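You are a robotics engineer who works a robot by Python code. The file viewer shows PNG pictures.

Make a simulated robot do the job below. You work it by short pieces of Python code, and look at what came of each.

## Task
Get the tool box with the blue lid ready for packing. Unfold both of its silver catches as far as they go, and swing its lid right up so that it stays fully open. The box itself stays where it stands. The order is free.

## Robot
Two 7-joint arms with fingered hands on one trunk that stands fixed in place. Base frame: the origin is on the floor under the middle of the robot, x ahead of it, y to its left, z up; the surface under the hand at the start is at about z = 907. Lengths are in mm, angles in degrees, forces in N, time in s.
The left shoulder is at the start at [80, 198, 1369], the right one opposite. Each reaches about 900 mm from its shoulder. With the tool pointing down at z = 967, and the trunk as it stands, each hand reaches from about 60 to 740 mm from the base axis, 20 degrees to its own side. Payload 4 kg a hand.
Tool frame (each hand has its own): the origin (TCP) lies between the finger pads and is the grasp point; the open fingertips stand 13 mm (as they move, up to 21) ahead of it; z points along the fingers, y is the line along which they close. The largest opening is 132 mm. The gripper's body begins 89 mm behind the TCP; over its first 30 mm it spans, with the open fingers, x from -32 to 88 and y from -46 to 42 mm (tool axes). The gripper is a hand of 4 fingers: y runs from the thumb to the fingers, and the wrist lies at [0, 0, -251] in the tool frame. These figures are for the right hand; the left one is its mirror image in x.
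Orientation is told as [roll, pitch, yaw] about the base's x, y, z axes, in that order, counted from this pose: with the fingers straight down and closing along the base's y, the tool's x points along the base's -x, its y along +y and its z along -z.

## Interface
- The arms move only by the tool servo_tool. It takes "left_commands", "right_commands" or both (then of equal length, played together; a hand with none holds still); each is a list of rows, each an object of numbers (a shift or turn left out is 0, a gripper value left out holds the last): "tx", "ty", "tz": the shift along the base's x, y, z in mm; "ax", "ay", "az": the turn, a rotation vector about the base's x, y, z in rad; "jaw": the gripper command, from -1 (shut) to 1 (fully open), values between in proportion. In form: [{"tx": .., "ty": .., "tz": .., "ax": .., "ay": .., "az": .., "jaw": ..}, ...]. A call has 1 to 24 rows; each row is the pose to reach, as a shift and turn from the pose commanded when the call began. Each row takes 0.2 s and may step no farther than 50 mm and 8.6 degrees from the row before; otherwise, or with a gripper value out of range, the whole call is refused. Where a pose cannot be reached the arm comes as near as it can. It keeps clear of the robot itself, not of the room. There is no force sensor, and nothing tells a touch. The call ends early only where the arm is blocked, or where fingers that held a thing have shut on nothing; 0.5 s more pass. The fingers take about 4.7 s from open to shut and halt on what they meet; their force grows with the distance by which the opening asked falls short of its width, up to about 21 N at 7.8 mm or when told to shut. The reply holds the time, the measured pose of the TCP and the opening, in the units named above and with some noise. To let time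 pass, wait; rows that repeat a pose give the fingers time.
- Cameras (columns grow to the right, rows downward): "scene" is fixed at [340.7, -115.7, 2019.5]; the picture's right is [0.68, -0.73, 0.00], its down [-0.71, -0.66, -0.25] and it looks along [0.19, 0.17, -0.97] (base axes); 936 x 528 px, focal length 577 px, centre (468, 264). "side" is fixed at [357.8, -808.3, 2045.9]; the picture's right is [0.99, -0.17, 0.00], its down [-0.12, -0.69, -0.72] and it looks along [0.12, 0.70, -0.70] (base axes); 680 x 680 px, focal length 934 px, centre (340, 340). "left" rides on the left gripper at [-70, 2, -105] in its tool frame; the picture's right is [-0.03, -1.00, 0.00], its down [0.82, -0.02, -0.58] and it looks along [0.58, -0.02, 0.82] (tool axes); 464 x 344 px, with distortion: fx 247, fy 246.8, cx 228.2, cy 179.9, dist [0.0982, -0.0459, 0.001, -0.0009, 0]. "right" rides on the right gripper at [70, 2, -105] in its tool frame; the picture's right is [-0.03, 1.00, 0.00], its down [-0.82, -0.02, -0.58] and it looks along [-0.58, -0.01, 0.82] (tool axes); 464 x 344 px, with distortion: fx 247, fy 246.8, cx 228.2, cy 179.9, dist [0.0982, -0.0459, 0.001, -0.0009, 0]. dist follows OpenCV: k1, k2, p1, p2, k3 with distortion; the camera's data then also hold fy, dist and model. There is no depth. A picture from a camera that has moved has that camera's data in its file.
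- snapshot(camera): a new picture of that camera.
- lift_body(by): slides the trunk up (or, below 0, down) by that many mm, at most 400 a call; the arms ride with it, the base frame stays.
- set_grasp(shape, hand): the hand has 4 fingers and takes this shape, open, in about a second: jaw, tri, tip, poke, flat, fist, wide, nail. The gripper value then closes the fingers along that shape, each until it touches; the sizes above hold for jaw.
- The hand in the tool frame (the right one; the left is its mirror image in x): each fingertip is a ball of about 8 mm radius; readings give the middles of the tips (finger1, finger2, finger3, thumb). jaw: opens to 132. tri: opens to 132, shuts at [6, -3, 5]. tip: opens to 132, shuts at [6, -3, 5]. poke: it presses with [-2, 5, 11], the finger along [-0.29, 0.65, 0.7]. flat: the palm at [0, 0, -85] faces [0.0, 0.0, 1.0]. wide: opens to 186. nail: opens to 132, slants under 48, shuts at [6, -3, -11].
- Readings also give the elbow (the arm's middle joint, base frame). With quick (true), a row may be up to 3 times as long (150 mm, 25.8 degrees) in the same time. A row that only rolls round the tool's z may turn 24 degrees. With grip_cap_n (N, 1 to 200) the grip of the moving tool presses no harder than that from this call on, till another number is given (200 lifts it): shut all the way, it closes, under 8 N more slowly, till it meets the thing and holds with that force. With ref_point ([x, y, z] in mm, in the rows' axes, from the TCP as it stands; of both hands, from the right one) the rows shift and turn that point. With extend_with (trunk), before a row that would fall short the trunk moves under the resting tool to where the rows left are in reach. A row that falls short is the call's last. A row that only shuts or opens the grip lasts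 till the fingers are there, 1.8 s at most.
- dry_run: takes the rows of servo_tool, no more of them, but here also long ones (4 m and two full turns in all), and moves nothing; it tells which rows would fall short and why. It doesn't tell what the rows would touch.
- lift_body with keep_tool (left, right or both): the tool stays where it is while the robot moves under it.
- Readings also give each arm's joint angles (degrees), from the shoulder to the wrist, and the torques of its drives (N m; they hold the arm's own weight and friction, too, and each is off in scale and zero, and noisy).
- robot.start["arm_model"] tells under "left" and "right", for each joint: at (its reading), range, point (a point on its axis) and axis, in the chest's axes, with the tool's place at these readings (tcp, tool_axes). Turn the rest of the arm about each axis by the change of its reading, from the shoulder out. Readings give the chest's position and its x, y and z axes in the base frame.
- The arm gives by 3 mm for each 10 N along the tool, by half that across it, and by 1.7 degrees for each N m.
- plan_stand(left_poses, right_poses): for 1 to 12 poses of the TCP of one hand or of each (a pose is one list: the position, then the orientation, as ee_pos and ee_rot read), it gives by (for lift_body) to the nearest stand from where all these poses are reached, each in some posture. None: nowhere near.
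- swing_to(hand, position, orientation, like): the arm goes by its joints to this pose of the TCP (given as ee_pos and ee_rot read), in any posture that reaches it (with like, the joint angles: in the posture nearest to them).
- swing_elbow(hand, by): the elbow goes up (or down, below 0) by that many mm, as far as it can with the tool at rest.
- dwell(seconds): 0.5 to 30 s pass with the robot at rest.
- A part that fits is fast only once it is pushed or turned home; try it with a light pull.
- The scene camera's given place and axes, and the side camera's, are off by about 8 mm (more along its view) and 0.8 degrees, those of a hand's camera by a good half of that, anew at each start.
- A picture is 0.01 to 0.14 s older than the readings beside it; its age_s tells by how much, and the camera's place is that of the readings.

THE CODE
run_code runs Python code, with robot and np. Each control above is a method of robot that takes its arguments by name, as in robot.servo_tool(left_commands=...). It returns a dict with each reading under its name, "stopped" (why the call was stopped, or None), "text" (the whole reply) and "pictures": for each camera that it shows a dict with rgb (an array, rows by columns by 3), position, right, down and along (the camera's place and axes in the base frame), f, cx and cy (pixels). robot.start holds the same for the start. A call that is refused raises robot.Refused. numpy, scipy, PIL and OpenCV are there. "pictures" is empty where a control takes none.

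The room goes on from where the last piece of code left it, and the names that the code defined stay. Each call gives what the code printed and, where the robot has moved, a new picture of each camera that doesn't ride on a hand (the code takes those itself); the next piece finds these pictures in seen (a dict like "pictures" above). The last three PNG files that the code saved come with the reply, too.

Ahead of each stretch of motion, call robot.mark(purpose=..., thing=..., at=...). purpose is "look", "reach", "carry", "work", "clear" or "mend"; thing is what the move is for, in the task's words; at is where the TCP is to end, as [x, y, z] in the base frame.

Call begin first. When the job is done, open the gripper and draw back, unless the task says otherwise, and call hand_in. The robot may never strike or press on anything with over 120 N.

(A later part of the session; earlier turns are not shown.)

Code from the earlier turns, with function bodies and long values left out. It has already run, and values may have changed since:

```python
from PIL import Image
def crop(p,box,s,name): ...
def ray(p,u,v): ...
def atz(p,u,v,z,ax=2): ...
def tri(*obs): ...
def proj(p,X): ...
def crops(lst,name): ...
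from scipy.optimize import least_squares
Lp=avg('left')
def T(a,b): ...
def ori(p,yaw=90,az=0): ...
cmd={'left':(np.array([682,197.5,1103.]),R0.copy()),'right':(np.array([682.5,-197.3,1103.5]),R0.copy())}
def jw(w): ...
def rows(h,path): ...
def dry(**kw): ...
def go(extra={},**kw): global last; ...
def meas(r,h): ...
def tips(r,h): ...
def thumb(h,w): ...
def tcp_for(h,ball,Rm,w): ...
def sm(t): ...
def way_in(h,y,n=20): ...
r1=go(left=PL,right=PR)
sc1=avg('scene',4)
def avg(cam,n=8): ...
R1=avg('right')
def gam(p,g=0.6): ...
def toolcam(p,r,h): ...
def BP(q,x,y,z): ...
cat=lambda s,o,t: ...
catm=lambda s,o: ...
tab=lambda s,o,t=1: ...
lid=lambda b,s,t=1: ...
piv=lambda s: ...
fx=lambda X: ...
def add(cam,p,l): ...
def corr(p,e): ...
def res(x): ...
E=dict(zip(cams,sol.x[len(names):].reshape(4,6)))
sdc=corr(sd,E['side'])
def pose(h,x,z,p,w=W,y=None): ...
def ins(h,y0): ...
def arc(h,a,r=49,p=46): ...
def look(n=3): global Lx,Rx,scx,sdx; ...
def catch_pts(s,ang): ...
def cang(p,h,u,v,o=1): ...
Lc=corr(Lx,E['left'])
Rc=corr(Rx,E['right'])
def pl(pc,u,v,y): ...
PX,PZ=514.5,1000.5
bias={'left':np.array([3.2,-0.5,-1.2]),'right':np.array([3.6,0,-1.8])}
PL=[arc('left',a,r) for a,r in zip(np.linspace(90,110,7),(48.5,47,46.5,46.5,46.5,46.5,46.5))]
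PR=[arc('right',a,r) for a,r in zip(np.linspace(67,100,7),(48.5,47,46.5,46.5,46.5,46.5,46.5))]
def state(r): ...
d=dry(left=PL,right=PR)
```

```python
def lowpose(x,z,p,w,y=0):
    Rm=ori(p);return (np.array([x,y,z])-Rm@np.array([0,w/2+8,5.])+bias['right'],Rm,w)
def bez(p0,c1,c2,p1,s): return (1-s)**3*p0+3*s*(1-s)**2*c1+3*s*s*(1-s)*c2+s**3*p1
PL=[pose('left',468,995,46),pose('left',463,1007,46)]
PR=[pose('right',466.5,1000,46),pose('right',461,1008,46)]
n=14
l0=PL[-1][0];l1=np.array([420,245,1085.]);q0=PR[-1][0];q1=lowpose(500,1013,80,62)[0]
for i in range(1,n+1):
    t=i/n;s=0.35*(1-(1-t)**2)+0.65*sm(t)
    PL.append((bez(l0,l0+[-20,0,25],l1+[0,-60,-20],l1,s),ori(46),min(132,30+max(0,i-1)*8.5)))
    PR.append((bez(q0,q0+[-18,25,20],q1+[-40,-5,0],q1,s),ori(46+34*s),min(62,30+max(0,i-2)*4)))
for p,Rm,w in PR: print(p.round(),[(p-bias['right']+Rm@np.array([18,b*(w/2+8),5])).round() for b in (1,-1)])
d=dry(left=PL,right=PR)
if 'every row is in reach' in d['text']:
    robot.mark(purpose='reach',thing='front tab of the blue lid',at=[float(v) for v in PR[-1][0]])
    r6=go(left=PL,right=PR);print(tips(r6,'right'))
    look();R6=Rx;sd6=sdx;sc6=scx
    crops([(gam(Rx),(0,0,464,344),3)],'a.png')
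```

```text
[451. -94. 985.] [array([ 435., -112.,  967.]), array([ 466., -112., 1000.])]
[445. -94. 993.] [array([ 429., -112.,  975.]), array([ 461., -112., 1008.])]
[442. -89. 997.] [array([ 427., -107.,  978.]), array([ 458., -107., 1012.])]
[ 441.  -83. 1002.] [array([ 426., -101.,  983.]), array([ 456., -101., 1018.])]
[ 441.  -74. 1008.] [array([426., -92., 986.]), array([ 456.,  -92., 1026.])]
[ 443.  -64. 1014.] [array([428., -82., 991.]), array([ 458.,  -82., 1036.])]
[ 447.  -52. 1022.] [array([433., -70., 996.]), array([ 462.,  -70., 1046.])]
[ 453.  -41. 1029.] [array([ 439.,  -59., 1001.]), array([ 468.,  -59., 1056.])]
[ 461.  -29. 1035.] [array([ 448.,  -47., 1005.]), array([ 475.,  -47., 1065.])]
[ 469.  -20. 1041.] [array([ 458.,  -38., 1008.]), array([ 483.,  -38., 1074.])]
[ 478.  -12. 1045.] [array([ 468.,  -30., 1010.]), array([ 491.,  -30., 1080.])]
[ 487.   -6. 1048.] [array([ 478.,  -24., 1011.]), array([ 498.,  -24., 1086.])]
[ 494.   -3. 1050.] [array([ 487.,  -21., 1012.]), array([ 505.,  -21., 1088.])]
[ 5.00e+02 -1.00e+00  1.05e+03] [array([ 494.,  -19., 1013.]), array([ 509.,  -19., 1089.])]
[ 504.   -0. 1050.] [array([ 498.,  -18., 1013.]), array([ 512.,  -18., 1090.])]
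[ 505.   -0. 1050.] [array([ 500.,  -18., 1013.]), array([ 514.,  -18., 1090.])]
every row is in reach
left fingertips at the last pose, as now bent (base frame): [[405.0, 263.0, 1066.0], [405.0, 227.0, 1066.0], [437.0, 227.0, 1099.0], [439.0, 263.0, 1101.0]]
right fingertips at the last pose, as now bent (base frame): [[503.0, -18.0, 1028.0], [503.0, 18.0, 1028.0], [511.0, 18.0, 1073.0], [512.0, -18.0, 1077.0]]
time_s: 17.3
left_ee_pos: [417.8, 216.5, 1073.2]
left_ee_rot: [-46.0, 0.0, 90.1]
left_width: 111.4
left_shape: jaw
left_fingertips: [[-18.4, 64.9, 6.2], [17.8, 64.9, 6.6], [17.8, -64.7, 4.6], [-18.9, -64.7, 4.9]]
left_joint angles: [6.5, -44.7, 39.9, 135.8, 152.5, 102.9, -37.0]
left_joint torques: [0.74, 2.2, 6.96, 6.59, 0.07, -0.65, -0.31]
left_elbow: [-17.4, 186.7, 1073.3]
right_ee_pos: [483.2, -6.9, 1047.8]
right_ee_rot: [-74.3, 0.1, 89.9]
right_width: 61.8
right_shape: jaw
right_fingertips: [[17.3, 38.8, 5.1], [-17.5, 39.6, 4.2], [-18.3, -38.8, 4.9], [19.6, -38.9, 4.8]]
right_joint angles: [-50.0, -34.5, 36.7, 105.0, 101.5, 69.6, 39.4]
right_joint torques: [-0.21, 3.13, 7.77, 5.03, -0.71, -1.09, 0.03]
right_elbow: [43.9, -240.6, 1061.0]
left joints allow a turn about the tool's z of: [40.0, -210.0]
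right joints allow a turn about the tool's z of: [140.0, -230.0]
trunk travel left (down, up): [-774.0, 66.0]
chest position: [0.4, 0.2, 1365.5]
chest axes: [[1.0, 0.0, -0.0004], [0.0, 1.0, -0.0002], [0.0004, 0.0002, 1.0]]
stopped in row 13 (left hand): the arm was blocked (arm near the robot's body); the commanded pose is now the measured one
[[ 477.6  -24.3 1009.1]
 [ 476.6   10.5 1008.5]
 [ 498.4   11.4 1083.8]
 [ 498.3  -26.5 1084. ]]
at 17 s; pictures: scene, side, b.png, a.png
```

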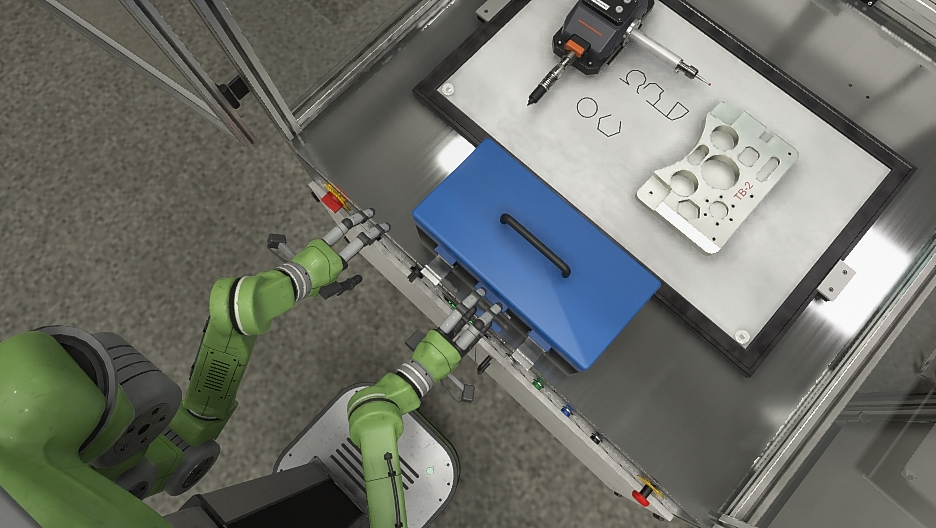

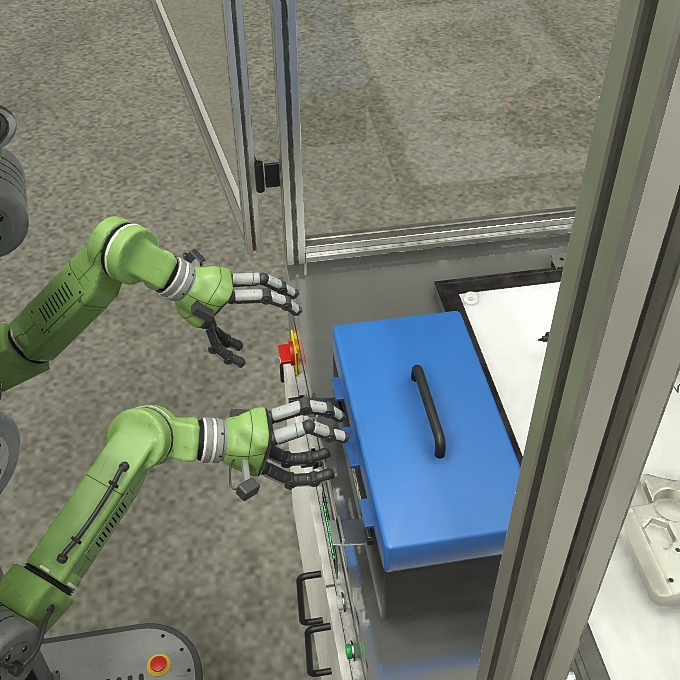

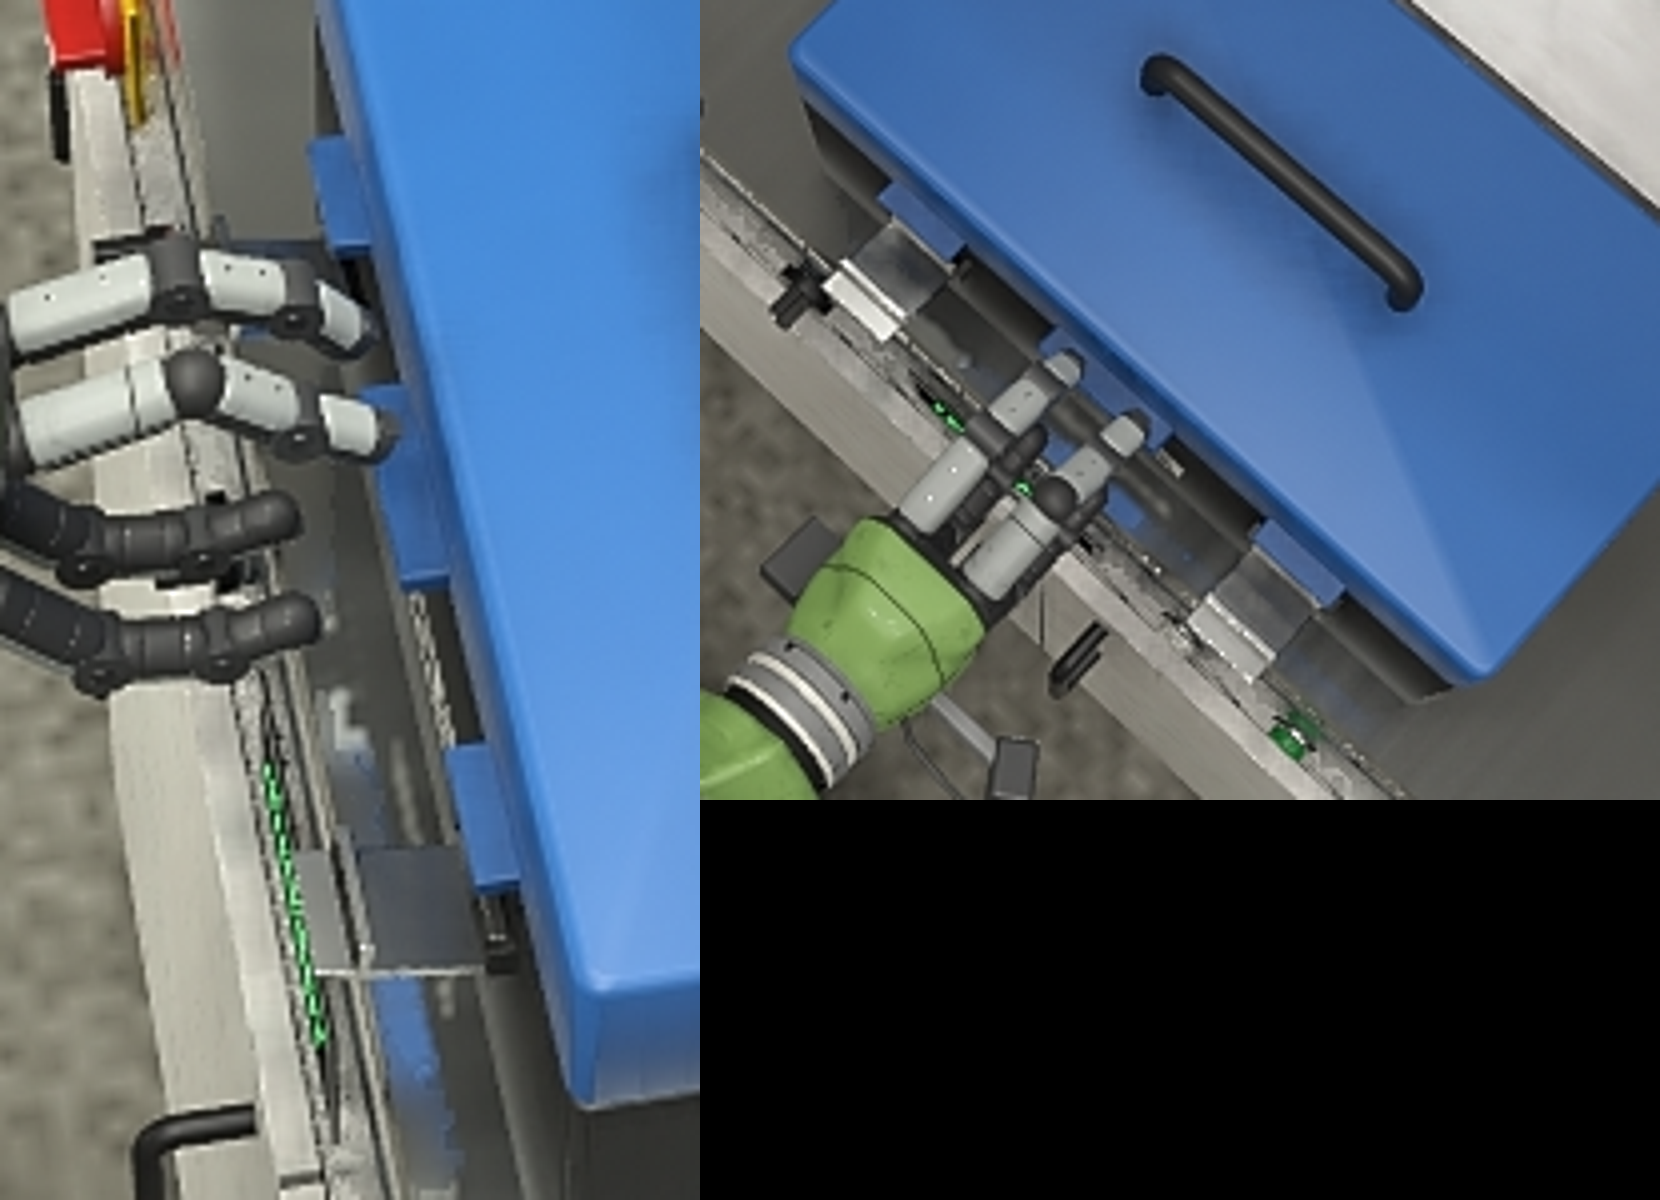

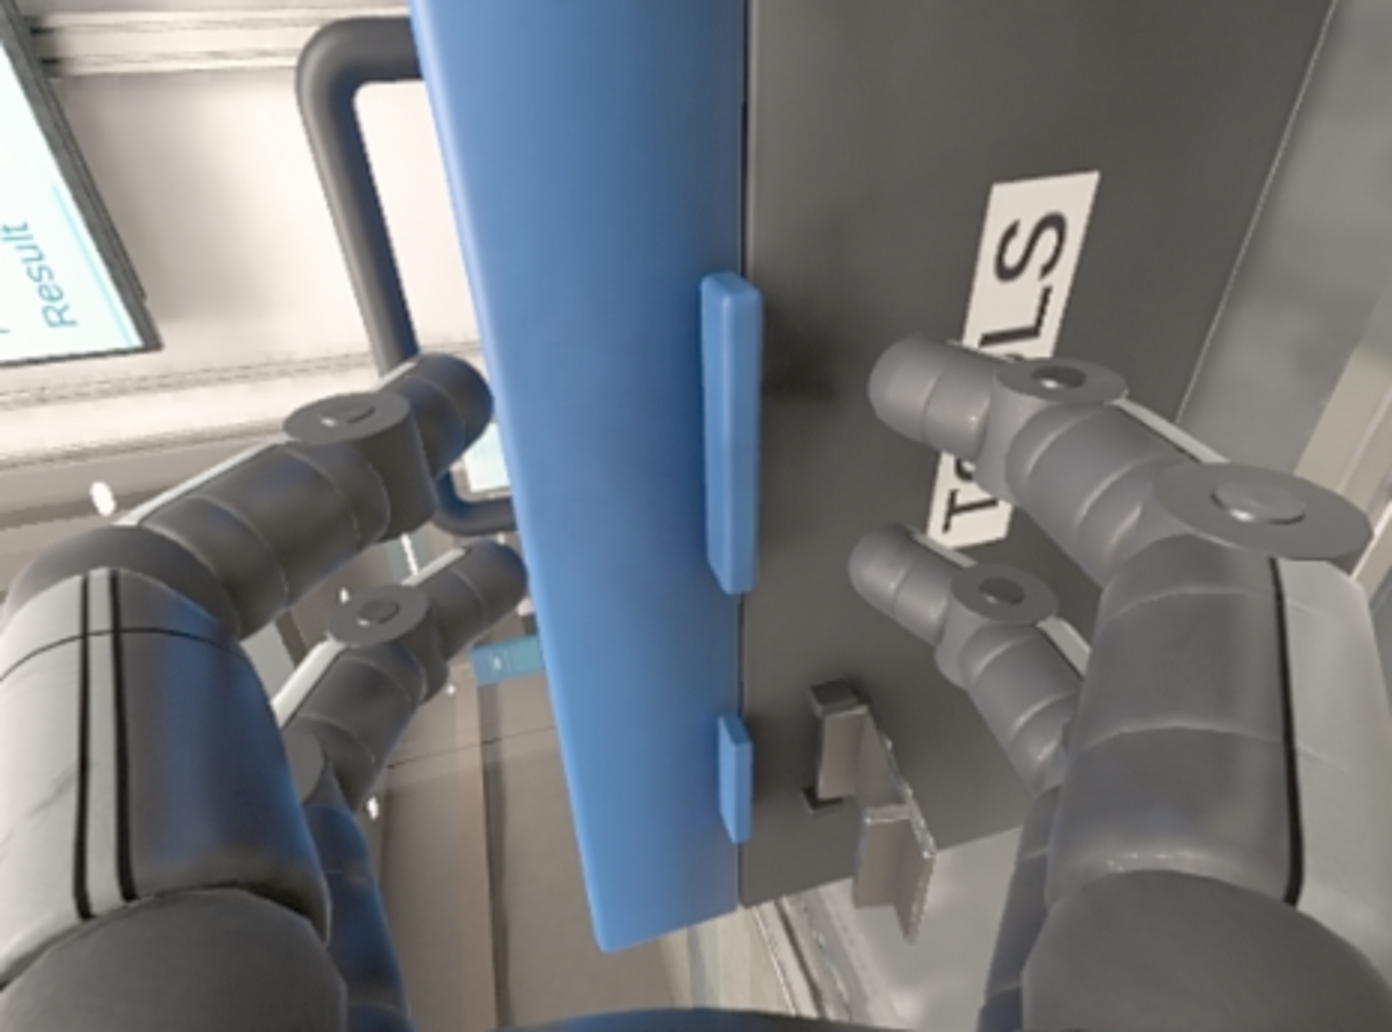

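```python
for h in('left','right'): cmd[h]=meas(r6,h)
Rc=corr(R6,E['right'])
for n,X,uv in [('tab out bot y-',(505.5,-34.5,1027),(760,295)),('tab out top y-',(505.5,-34.5,1033.5),(722,295)),('tab out bot y+',(505.5,35.1,1027),(755,593)),('tab out top y+',(505.5,35.1,1033.5),(726,594)),('root top y-',(519.7,-34.5,1033.5),(702,275)),('lid top y+',(519.7,200,1075),(600,955)),('rim y+',(519.7,200,1026.5),(738,908))]:
    print(n,(proj(Rc,X)*3).round(),uv,atz(Rc,uv[0]/3,uv[1]/3,X[1],1).round(1))
q=toolcam(Rc,r6,'right')
for n,u,v,x in [('thumb tip',445,400,19),('thumb dip',347,412,28),('f tip',916,385,18),('f dip',1058,376,27),('f pip',1258,500,29),('f3 tip',487,580,-18),('f3 dip',378,610,-9),('f2 tip',890,565,-18),('f2 dip',1001,590,-9)]:
    print(n,atz(q,u/3,v/3,x,0).round(1))
q=toolcam(corr(R1,E['right']),r1,'right')
for n,u,v,x in [('thumb tip',540,397,18),('thumb dip',441,405,27),('f tip',822,388,18),('f dip',955,375,27),('f pip',1158,484,29),('f3 tip',569,574,-18),('f3 dip',460,597,-9)]:
    print(30,n,atz(q,u/3,v/3,x,0).round(1))
q=toolcam(sdc,r6,'right')
for n,u,v,x in [('thumb tip',368,432,19),('thumb dip',300,443,28),('thumb pip',192,382,19),('f tip',295,618,18),('f dip',225,668,27),('f pip',97,680,28),('f3 dip',297,320,-9),('f3 pip',180,297,-8)]:
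    print('side',n,atz(q,270+u/5,350+v/5,x,0).round(1))
scc=corr(sc1,E['scene'])
crops([(gam(sc1,.7),(490,140,670,300),7)],'a.png')
crops([(gam(Lp,.5),(290,40,410,100),12)],'b.png')
```

```text
tab out bot y- [752. 291.] (760, 295) [ 502.8  -34.5 1026.4]
tab out top y- [718. 296.] (722, 295) [ 505.5  -34.5 1032.7]
tab out bot y+ [747. 591.] (755, 593) [ 504.3   35.1 1025.4]
tab out top y+ [720. 597.] (726, 594) [ 506.1   35.1 1031.9]
root top y- [695. 274.] (702, 275) [ 518.7  -34.5 1032.4]
lid top y+ [602. 956.] (600, 955) [ 520.2  200.  1075.5]
rim y+ [731. 916.] (738, 908) [ 521.7  200.  1023.1]
thumb tip [ 19.  -37.1   3.2]
thumb dip [ 28.  -41.4 -20.1]
f tip [18.  39.2  5.2]
f dip [ 27.   51.5 -14.1]
f pip [ 29.   55.1 -48.5]
f3 tip [-18.  -37.5   3.1]
f3 dip [ -9.  -49.2 -15.5]
f2 tip [-18.   39.3   4.3]
f2 dip [ -9.   51.4 -14.7]
30 thumb tip [ 18.  -23.1   7.6]
30 thumb dip [ 27.  -31.7 -14.7]
30 f tip [18.  24.3  7.5]
30 f dip [ 27.   39.3 -10.3]
30 f pip [ 29.   48.9 -43.9]
30 f3 tip [-18.  -22.5   5.2]
30 f3 dip [ -9.  -37.4 -12. ]
side thumb tip [ 19.  -42.4   2.9]
side thumb dip [ 28.  -46.9 -18.8]
side thumb pip [ 19.  -58.5 -49.8]
side f tip [18.  37.2  4. ]
side f dip [ 27.   48.8 -14.6]
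side f pip [ 28.   54.5 -50. ]
side f3 dip [ -9.  -54.3 -15.3]
side f3 pip [ -8.  -61.7 -49.8]
at 17 s; pictures: a.png, b.png
```

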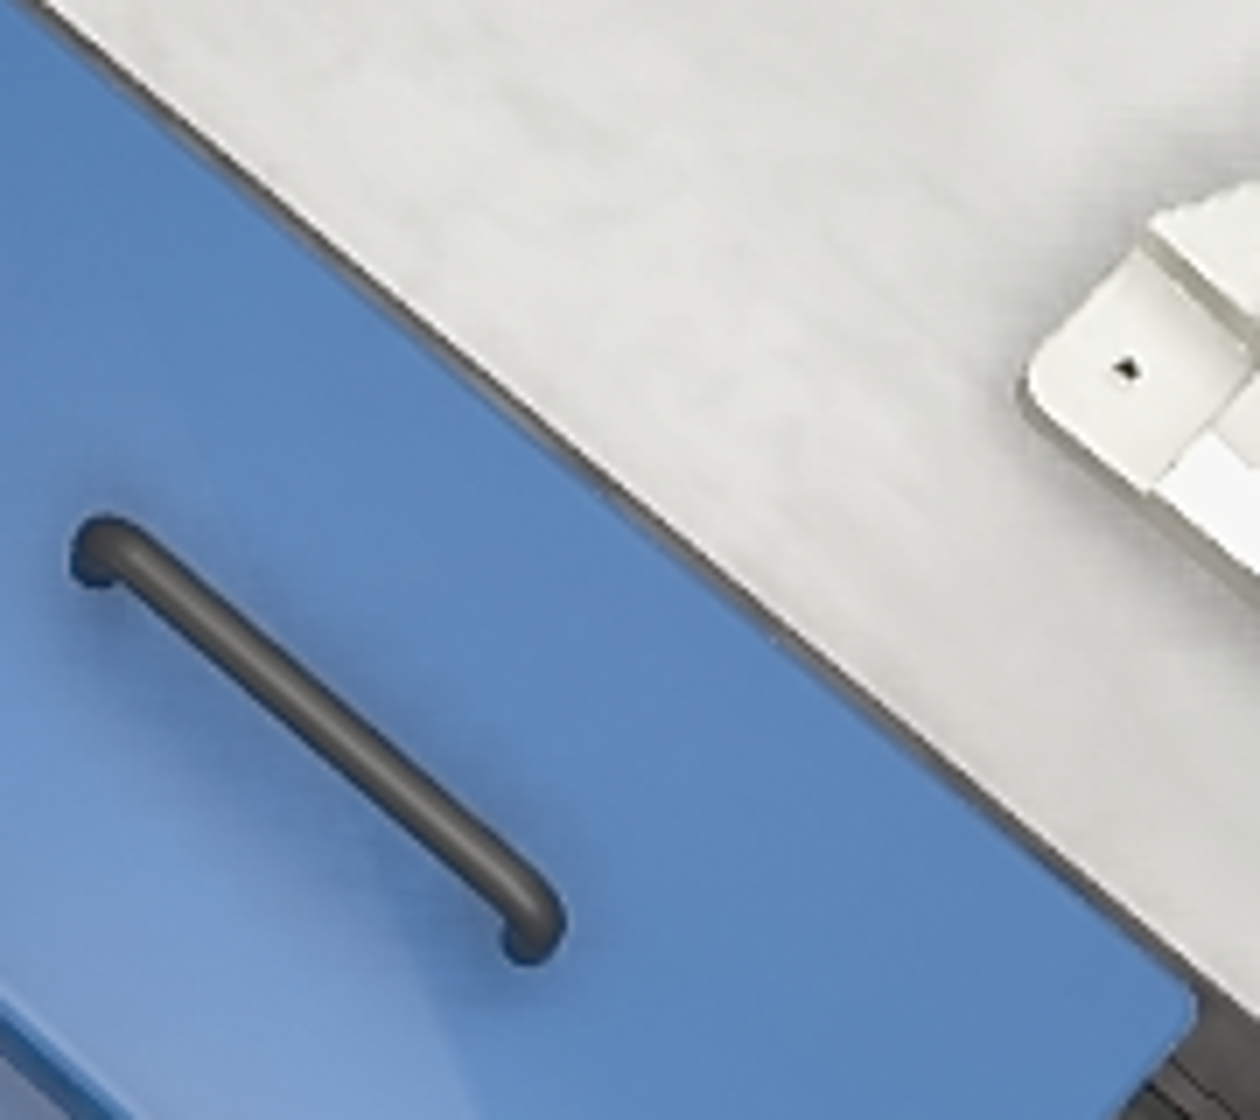

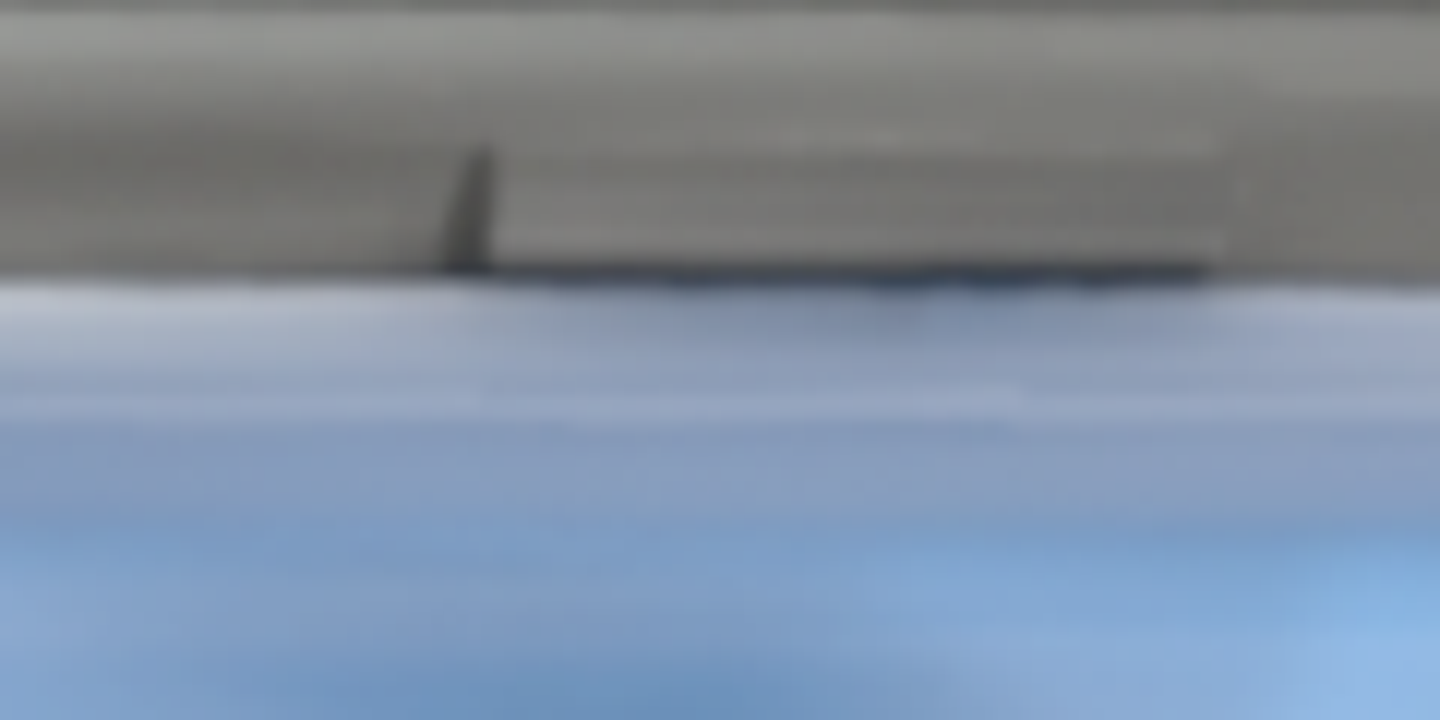

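```python
HX,HZ=722.,1026.;UF=HX-519.7
def fing(w,kind):
    ws=[30,62,132];I=lambda a:np.interp(w,ws,a)
    if kind=='t': P=[(w/2+8,5),(I([32,43.5,70]),I([-17,-18,-18])),(I([50,55,60]),I([-44,-48,-49])),(30,-90)]
    else: P=[(w/2+8,5),(I([38,51.5,69]),I([-12,-14.5,-17])),(I([48,56,58]),I([-45,-49,-49])),(30,-90)]
    P=np.array(P)
    if kind!='l':P[:,0]*=-1
    out=[]
    for i,r in enumerate((8,9.5,11)):
        for t in np.linspace(0,1,12):out.append([*(P[i]*(1-t)+P[i+1]*t),r])
    return np.array(out)
def rects(): return [(UF-3,UF+14.5,0,6.5),(UF-3,UF,0,50),(UF-200,UF,47,50)]
def tolid(F,u,n,rho):
    r=np.radians(rho);return np.c_[u+F[:,0]*np.sin(r)-F[:,1]*np.cos(r),n-F[:,0]*np.cos(r)-F[:,1]*np.sin(r),F[:,2]]
def gap(C):
    g=1e9
    for a,b,c,d in rects():
        g=min(g,(np.hypot(np.maximum(0,np.maximum(a-C[:,0],C[:,0]-b)),np.maximum(0,np.maximum(c-C[:,1],C[:,1]-d)))-C[:,2]).min())
    return g
def seat(uL,rho,w):
    r=np.radians(rho);u=uL-((w/2+8)*np.sin(r)-5*np.cos(r));F=fing(w,'l');n=0. if rho>-15 else 15.
    while gap(tolid(F,u,n,rho))>0 and n<100:n+=.25
    U=np.r_[fing(w,'t'),fing(w,'u')];s=0
    while gap(tolid(U,u,n-s,rho))>0 and s<80:s+=.5
    return u,n,s,gap(tolid(U,u,n,rho)),tolid(U,u,n,rho)[0,:2]
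def l2b(u,n,th):
    t=np.radians(th);return np.array([HX-u*np.cos(t)+n*np.sin(t),0,HZ+u*np.sin(t)+n*np.cos(t)])
def lidpose(th,e,w,uL,y=-2):
    u,n,s,g,tip=seat(uL,e-th,w);p=l2b(u,n,th);p[1]=y;return (p,ori(90-e),w)
plan=[(0,10,62,UF+9.5),(10,12,62,UF+8),(20,15,62,UF-8),(30,20,60,UF-22),(45,30,54,UF-32),(60,40,48,UF-36),(75,50,42,UF-39),(90,60,38,UF-42),(100,66,34,UF-43),(110,70,30,UF-45)]
from PIL import ImageDraw
im=Image.new('RGB',(1500,700),'white');D=ImageDraw.Draw(im)
for k,(th,e,w,uL) in enumerate(plan):
    u,n,s,g,tip=seat(uL,e-th,w);print(th,e,w,'tcp',l2b(u,n,th).round(),'slack',s,'gap',round(g,1),'upper tip in by',round(UF-tip[0],1))
    f=lambda a,b:((k%5)*300+(UF+90-a)*1.8,(k//5)*350+(100-b)*1.8)
    for a,b,c,d in rects():D.rectangle([f(b,d),f(max(a,UF-70),c)],fill='blue')
    for kd,col in(('l','gray'),('u','black'),('t','red')):
        for a,b,r in tolid(fing(w,kd),u,n,e-th):D.ellipse([f(a+r,b+r),f(a-r,b-r)],outline=col)
im.save('a.png')
d=dry(right=[lidpose(*p) for p in plan])
```

```text
0 10 62 tcp [ 512.    0. 1058.] slack 11.5 gap 11.0 upper tip in by 4.0
10 12 62 tcp [ 517.    0. 1094.] slack 14.5 gap 12.7 upper tip in by -5.3
20 15 62 tcp [ 543.    0. 1126.] slack 14.0 gap 13.5 upper tip in by 1.2
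30 20 60 tcp [ 578.    0. 1159.] slack 24.0 gap 23.5 upper tip in by 8.8
45 30 54 tcp [ 625.    0. 1189.] slack 23.5 gap 23.1 upper tip in by 13.9
60 40 48 tcp [ 673.    0. 1208.] slack 22.0 gap 21.1 upper tip in by 14.1
75 50 42 tcp [ 726.    0. 1214.] slack 21.5 gap 20.2 upper tip in by 14.5
90 60 38 tcp [ 778.    0. 1204.] slack 21.0 gap 19.3 upper tip in by 15.0
100 66 34 tcp [ 809.    0. 1191.] slack 19.0 gap 16.9 upper tip in by 15.0
110 70 30 tcp [ 832.    0. 1173.] slack 11.0 gap 9.0 upper tip in by 15.4
right hand would fall short: row 9, 10 (row 9: the arm is stretched; short by 7.0 mm and 1.0 degrees; no clear posture reaches the last pose from here; it does with the tool turned by [0.0, -30.0, 0.0] degrees about the base axes; with extend_with the robot looks for a place from which the rows are in reach)
right fingertips at the last pose, as now bent (base frame): [[797.0, -20.0, 1155.0], [797.0, 16.0, 1155.0], [870.0, 16.0, 1182.0], [870.0, -21.0, 1182.0]]
at 17 s; pictures: scene, side, a.png
```

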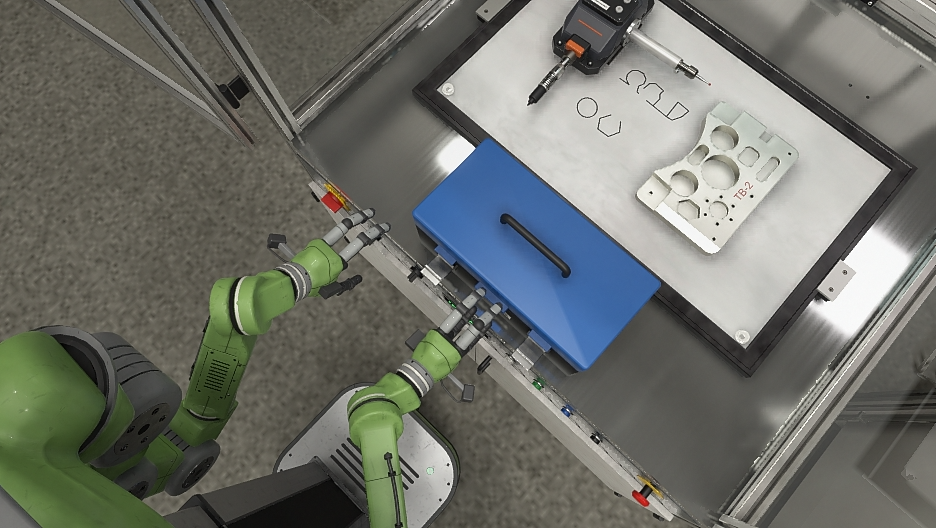

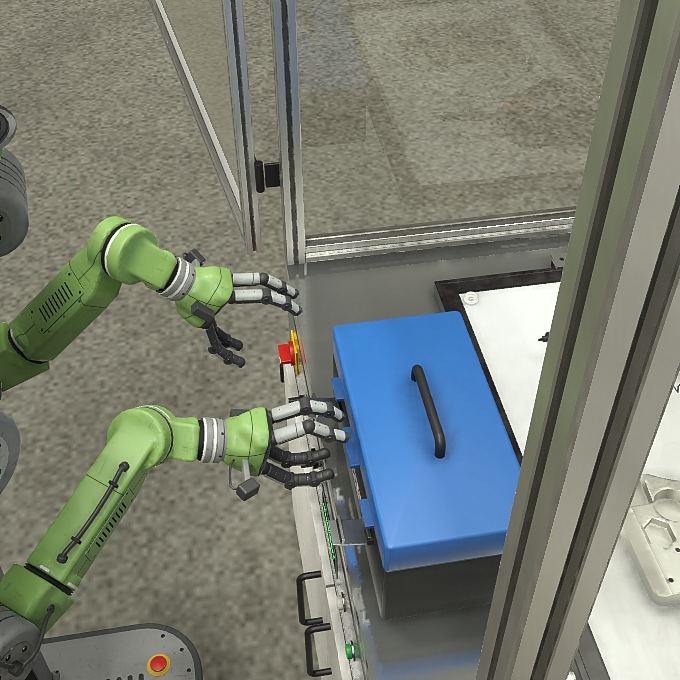

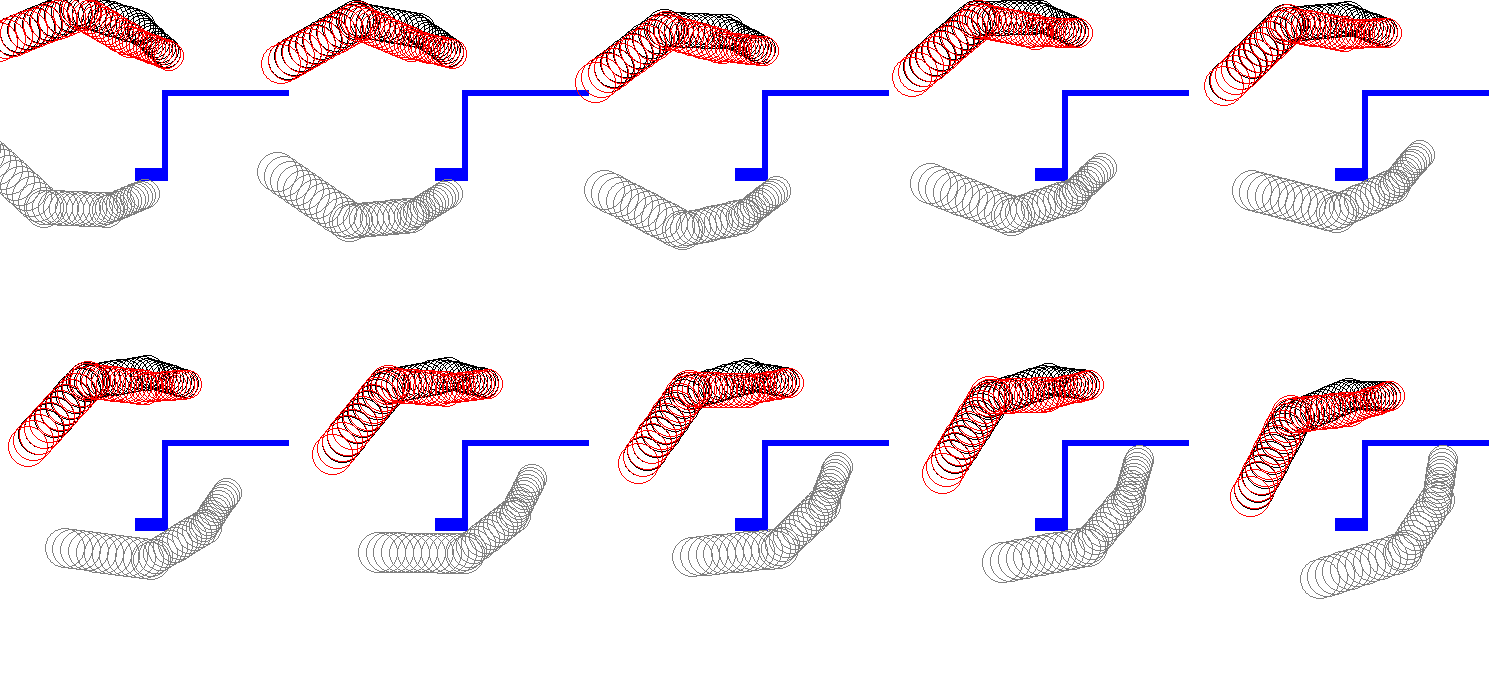

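```python
bias['right']=np.zeros(3)
TH=[0,3,9,20,32,45,60,75,90,100,110,120]
EE=[12,12.5,15,21,28,35,43,49,52,53,52,48]
UU=[11,10.5,4,-11,-25,-33,-37,-39,-42,-45,-48,-50]
WW=[62,62,62,60,50,42,36,30,28,30,40,50]
def at(th): return (th,np.interp(th,TH,EE),np.interp(th,TH,WW),UF+np.interp(th,TH,UU))
for th in TH:
    a=at(th);u,n,s,g,tip=seat(a[3],a[1]-th,a[2]);print(th,'tcp',l2b(u,n,th).round(),'slack',s,'gap',round(g,1),'in',round(UF-tip[0],1))
PR=[lowpose(484,1010,75,62,-6),lowpose(495,1011.5,76.5,62,-4),lowpose(504,1012.5,77.5,62,-2.5),lowpose(508,1014,78,62,-2)]
PR+=[lidpose(*at(th)) for th in (0,1.5,3.5,6,9,12.5,16,20,24,28,32,36,40,44,48,52,55.5,58)]
d=dry(right=PR)
d2=dry(right=PR[::3]+[lidpose(*at(th)) for th in (70,80,90,95,100,105,110,115,120)])
if 'every row is in reach' in d['text']:
    robot.mark(purpose='work',thing='blue lid',at=[float(v) for v in PR[-1][0]])
    r7=go(right=PR);print(tips(r7,'right'),cmd['right'][0])
    look();R7=Rx;sd7=sdx;sc7=scx
    crops([(gam(Rx),(0,0,464,344),2),(gam(Lx),(0,0,464,344),2)],'a.png')
    crops([(sdx,(280,200,560,640),2.6),(scx,(390,110,710,400),3.3)],'b.png')
```

```text
0 tcp [ 512.    0. 1057.] slack 10.5 gap 10.4 in 5.2
3 tcp [ 513.    0. 1069.] slack 11.5 gap 11.1 in 2.4
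9 tcp [ 522.    0. 1090.] slack 12.0 gap 11.8 in 4.2
20 tcp [ 550.    0. 1125.] slack 14.0 gap 13.7 in 12.3
32 tcp [ 586.    0. 1157.] slack 14.5 gap 14.0 in 20.4
45 tcp [ 624.    0. 1182.] slack 12.5 gap 12.2 in 22.9
60 tcp [ 672.    0. 1202.] slack 13.5 gap 13.0 in 21.8
75 tcp [ 726.    0. 1211.] slack 15.5 gap 14.3 in 18.8
90 tcp [ 776.    0. 1204.] slack 12.5 gap 10.7 in 14.9
100 tcp [ 803.    0. 1192.] slack 7.0 gap 5.3 in 11.4
110 tcp [ 831.    0. 1179.] slack 8.5 gap 6.3 in 0.5
120 tcp [ 853.    0. 1164.] slack 36.0 gap 7.9 in -12.8
every row is in reach
right fingertips at the last pose, as now bent (base frame): [[643.0, -20.0, 1168.0], [643.0, 16.0, 1168.0], [695.0, 16.0, 1227.0], [695.0, -21.0, 1227.0]]
every row is in reach
right fingertips at the last pose, as now bent (base frame): [[827.0, -20.0, 1135.0], [827.0, 16.0, 1135.0], [885.0, 16.0, 1187.0], [885.0, -21.0, 1187.0]]
time_s: 22.6
left_ee_pos: [418.5, 216.9, 1073.0]
left_ee_rot: [-46.0, 0.0, 90.1]
left_width: 114.0
left_shape: jaw
left_fingertips: [[-18.1, 65.0, 5.3], [18.1, 64.8, 4.5], [17.8, -64.7, 4.6], [-18.9, -64.7, 4.9]]
left_joint angles: [6.5, -44.8, 39.9, 135.9, 152.5, 102.8, -37.0]
left_joint torques: [0.11, 2.09, 6.75, 6.97, 0.04, -0.78, -0.29]
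left_elbow: [-15.9, 188.5, 1074.9]
right_ee_pos: [666.4, -1.1, 1200.6]
right_ee_rot: [-48.5, 0.0, 89.7]
right_width: 36.2
right_shape: jaw
right_fingertips: [[17.9, 24.9, 4.9], [-18.2, 26.6, 5.4], [-18.3, -25.9, 6.3], [18.8, -25.3, 4.6]]
right_joint angles: [-26.4, 10.1, 60.9, 63.8, 125.5, 108.6, -16.2]
right_joint torques: [-0.29, 14.42, 11.79, 4.61, -0.29, -1.36, 0.05]
right_elbow: [257.7, -106.9, 1178.3]
right joints allow a turn about the tool's z of: [200.0, -160.0]
trunk travel left (down, up): [-774.0, 66.0]
chest position: [2.8, 0.3, 1365.4]
chest axes: [[1.0, 0.0, -0.0016], [0.0, 1.0, -0.0006], [0.0016, 0.0006, 1.0]]
[[ 653.5  -18.9 1178.7]
 [ 652.9   17.2 1177.1]
 [ 688.4   17.1 1215.8]
 [ 686.5  -20.  1216.5]] [ 665.22997118   -2.         1200.35432357]
at 23 s; pictures: scene, side, a.png, b.png
```

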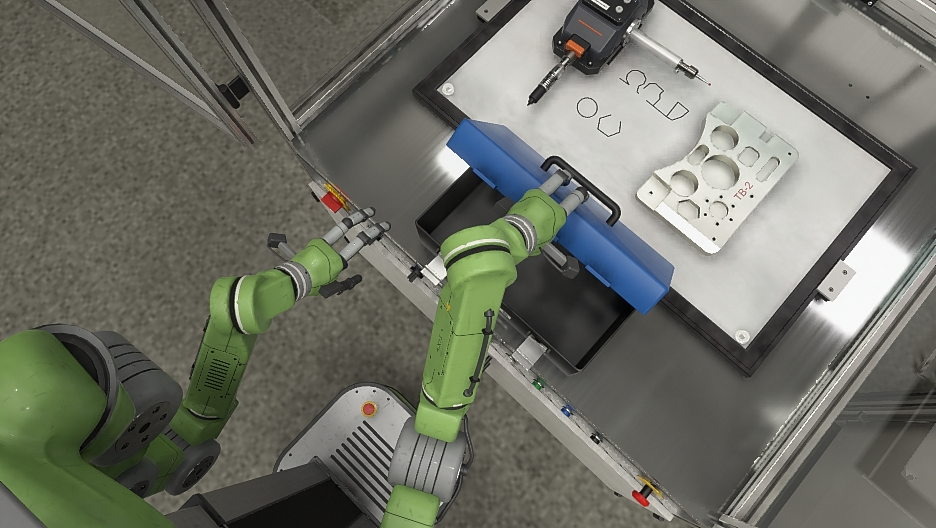

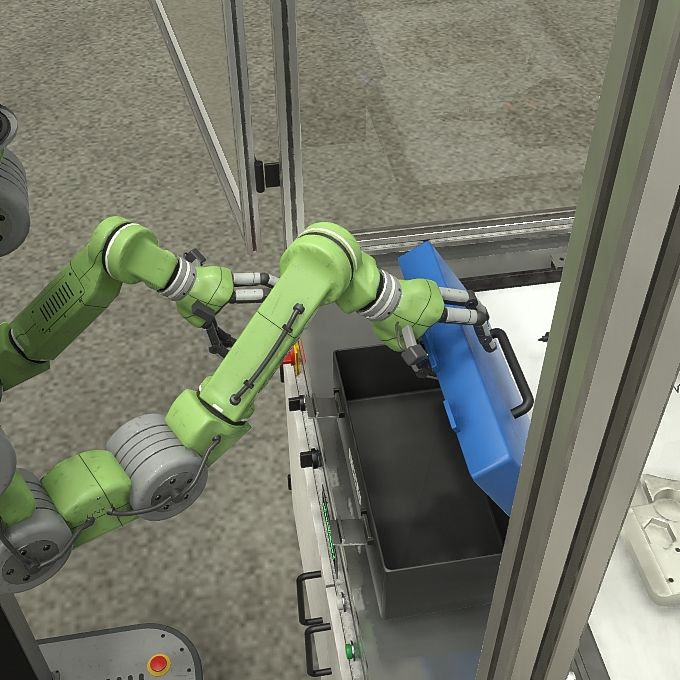

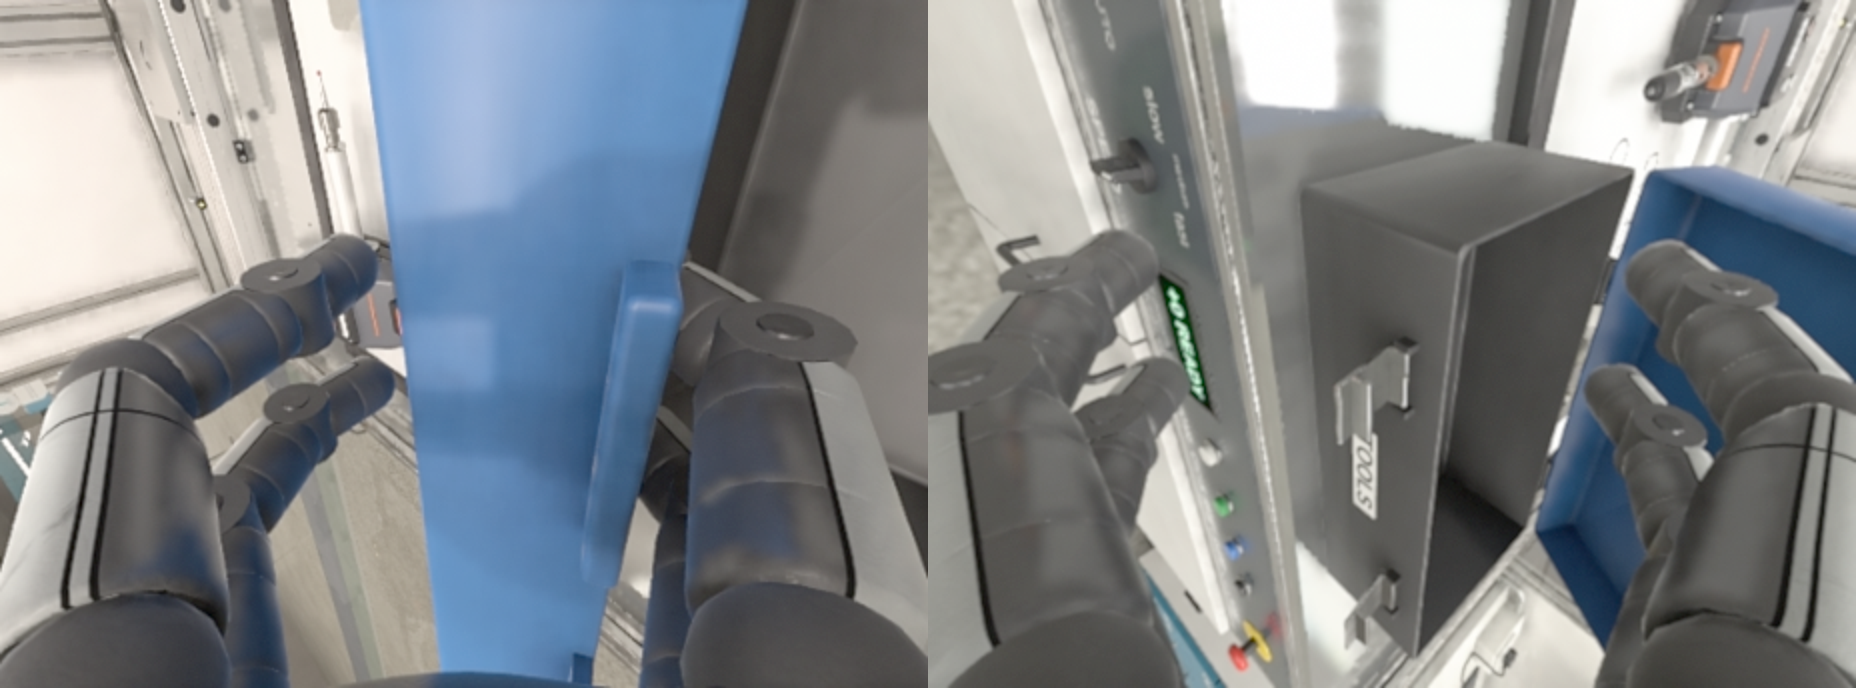

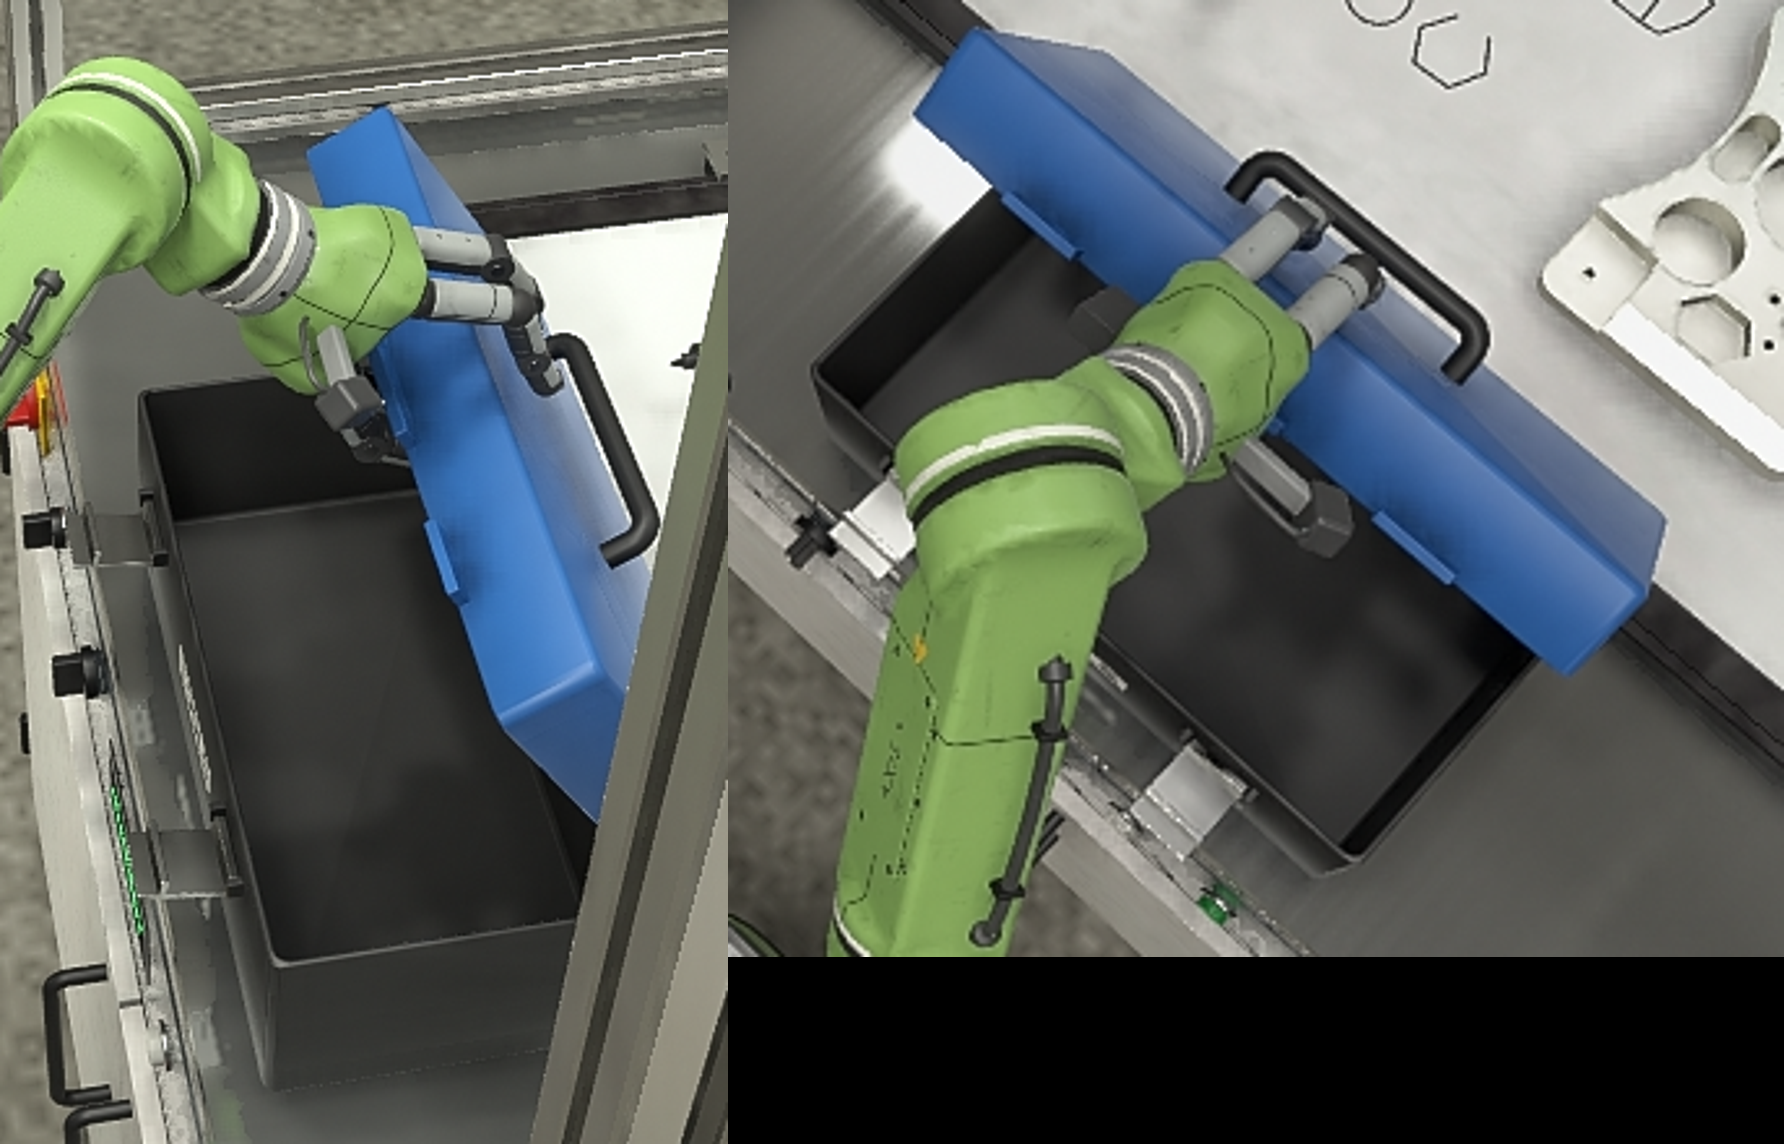

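```python
A=lambda u,v:(scc,390+(u-728)/3.3,110+v/3.3)
B=lambda u,v:(sdc,280+u/2.6,200+v/2.6)
pts={'rimL':(A(913,116),B(306,152),(519.7,200.1,1026.5)),'topL':(A(975,25),B(386,103),(519.7,200.1,1075.5)),'rimR':(A(1566,678),B(502,720),(519.7,-199.5,1026.5)),'topR':(A(1648,594),B(595,668),(519.7,-199.5,1075.5))}
for k,(a,b,X) in pts.items():print(k,tri(a,b))
Lc=corr(Lx,E['left'])
ob=[(a,X) for a,b,X in pts.values()]+[(b,X) for a,b,X in pts.values()]+[(A(1107,48),(719.9,200.1,1075.5)),(A(1669,518),(719.9,-199.5,1075.5))]
def rotl(X,hx,hz,th):
    t=np.radians(th);u=hx-X[0];n=X[2]-hz;return np.array([hx-u*np.cos(t)+n*np.sin(t),X[1],hz+u*np.sin(t)+n*np.cos(t)])
s=least_squares(lambda x:np.concatenate([proj(o[0],rotl(X,*x))-o[1:] for o,X in ob]),[722,1026,58]);print(s.x,s.fun.round(1))
print('body rear top',atz(Lc,(1632-928)/2,170/2,200,1),'lid rear rim',atz(Lc,(1648-928)/2,170/2,200,1),'body front top',atz(Lc,(1462-928)/2,250/2,200,1))
Rc=corr(R7,E['right']);print('tab',atz(Rc,633/2,303/2,-34.5,1),atz(Rc,678/2,300/2,-34.5,1),rotl((505.3,-34.5,1033),*s.x),rotl((505.3,-34.5,1026.5),*s.x))
```

```text
rimL (array([ 616.2,  199.8, 1193.1]), [0.0, 0.0])
topL (array([ 660.3,  200.3, 1221.1]), [0.4, 0.4])
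rimR (array([ 615.5, -199.2, 1197. ]), [0.3, 0.3])
topR (array([ 656.2, -199.1, 1225.5]), [2.1, 2.1])
[ 724.3444471  1021.93030299   56.87234805] [-0.1 -0.9 -1.4  1.1  0.4 -0.2 -0.9  1.2  0.1 -1.6 -1.6 -0.6  0.4  0.8
  2.5  1.   0.2  0.5  0.2 -0.3]
body rear top [ 699.10897777  200.         1027.44776695] lid rear rim [ 706.33383452  200.         1034.71590241] body front top [ 517.74234205  200.         1026.60132448]
tab [ 614.89692219  -34.5        1210.04554056] [ 610.94369603  -34.5        1205.02241839] [ 613.90567354  -34.5        1211.41984173] [ 608.46221564  -34.5        1207.86755146]
at 23 s; pictures: none, as the robot has not moved
```

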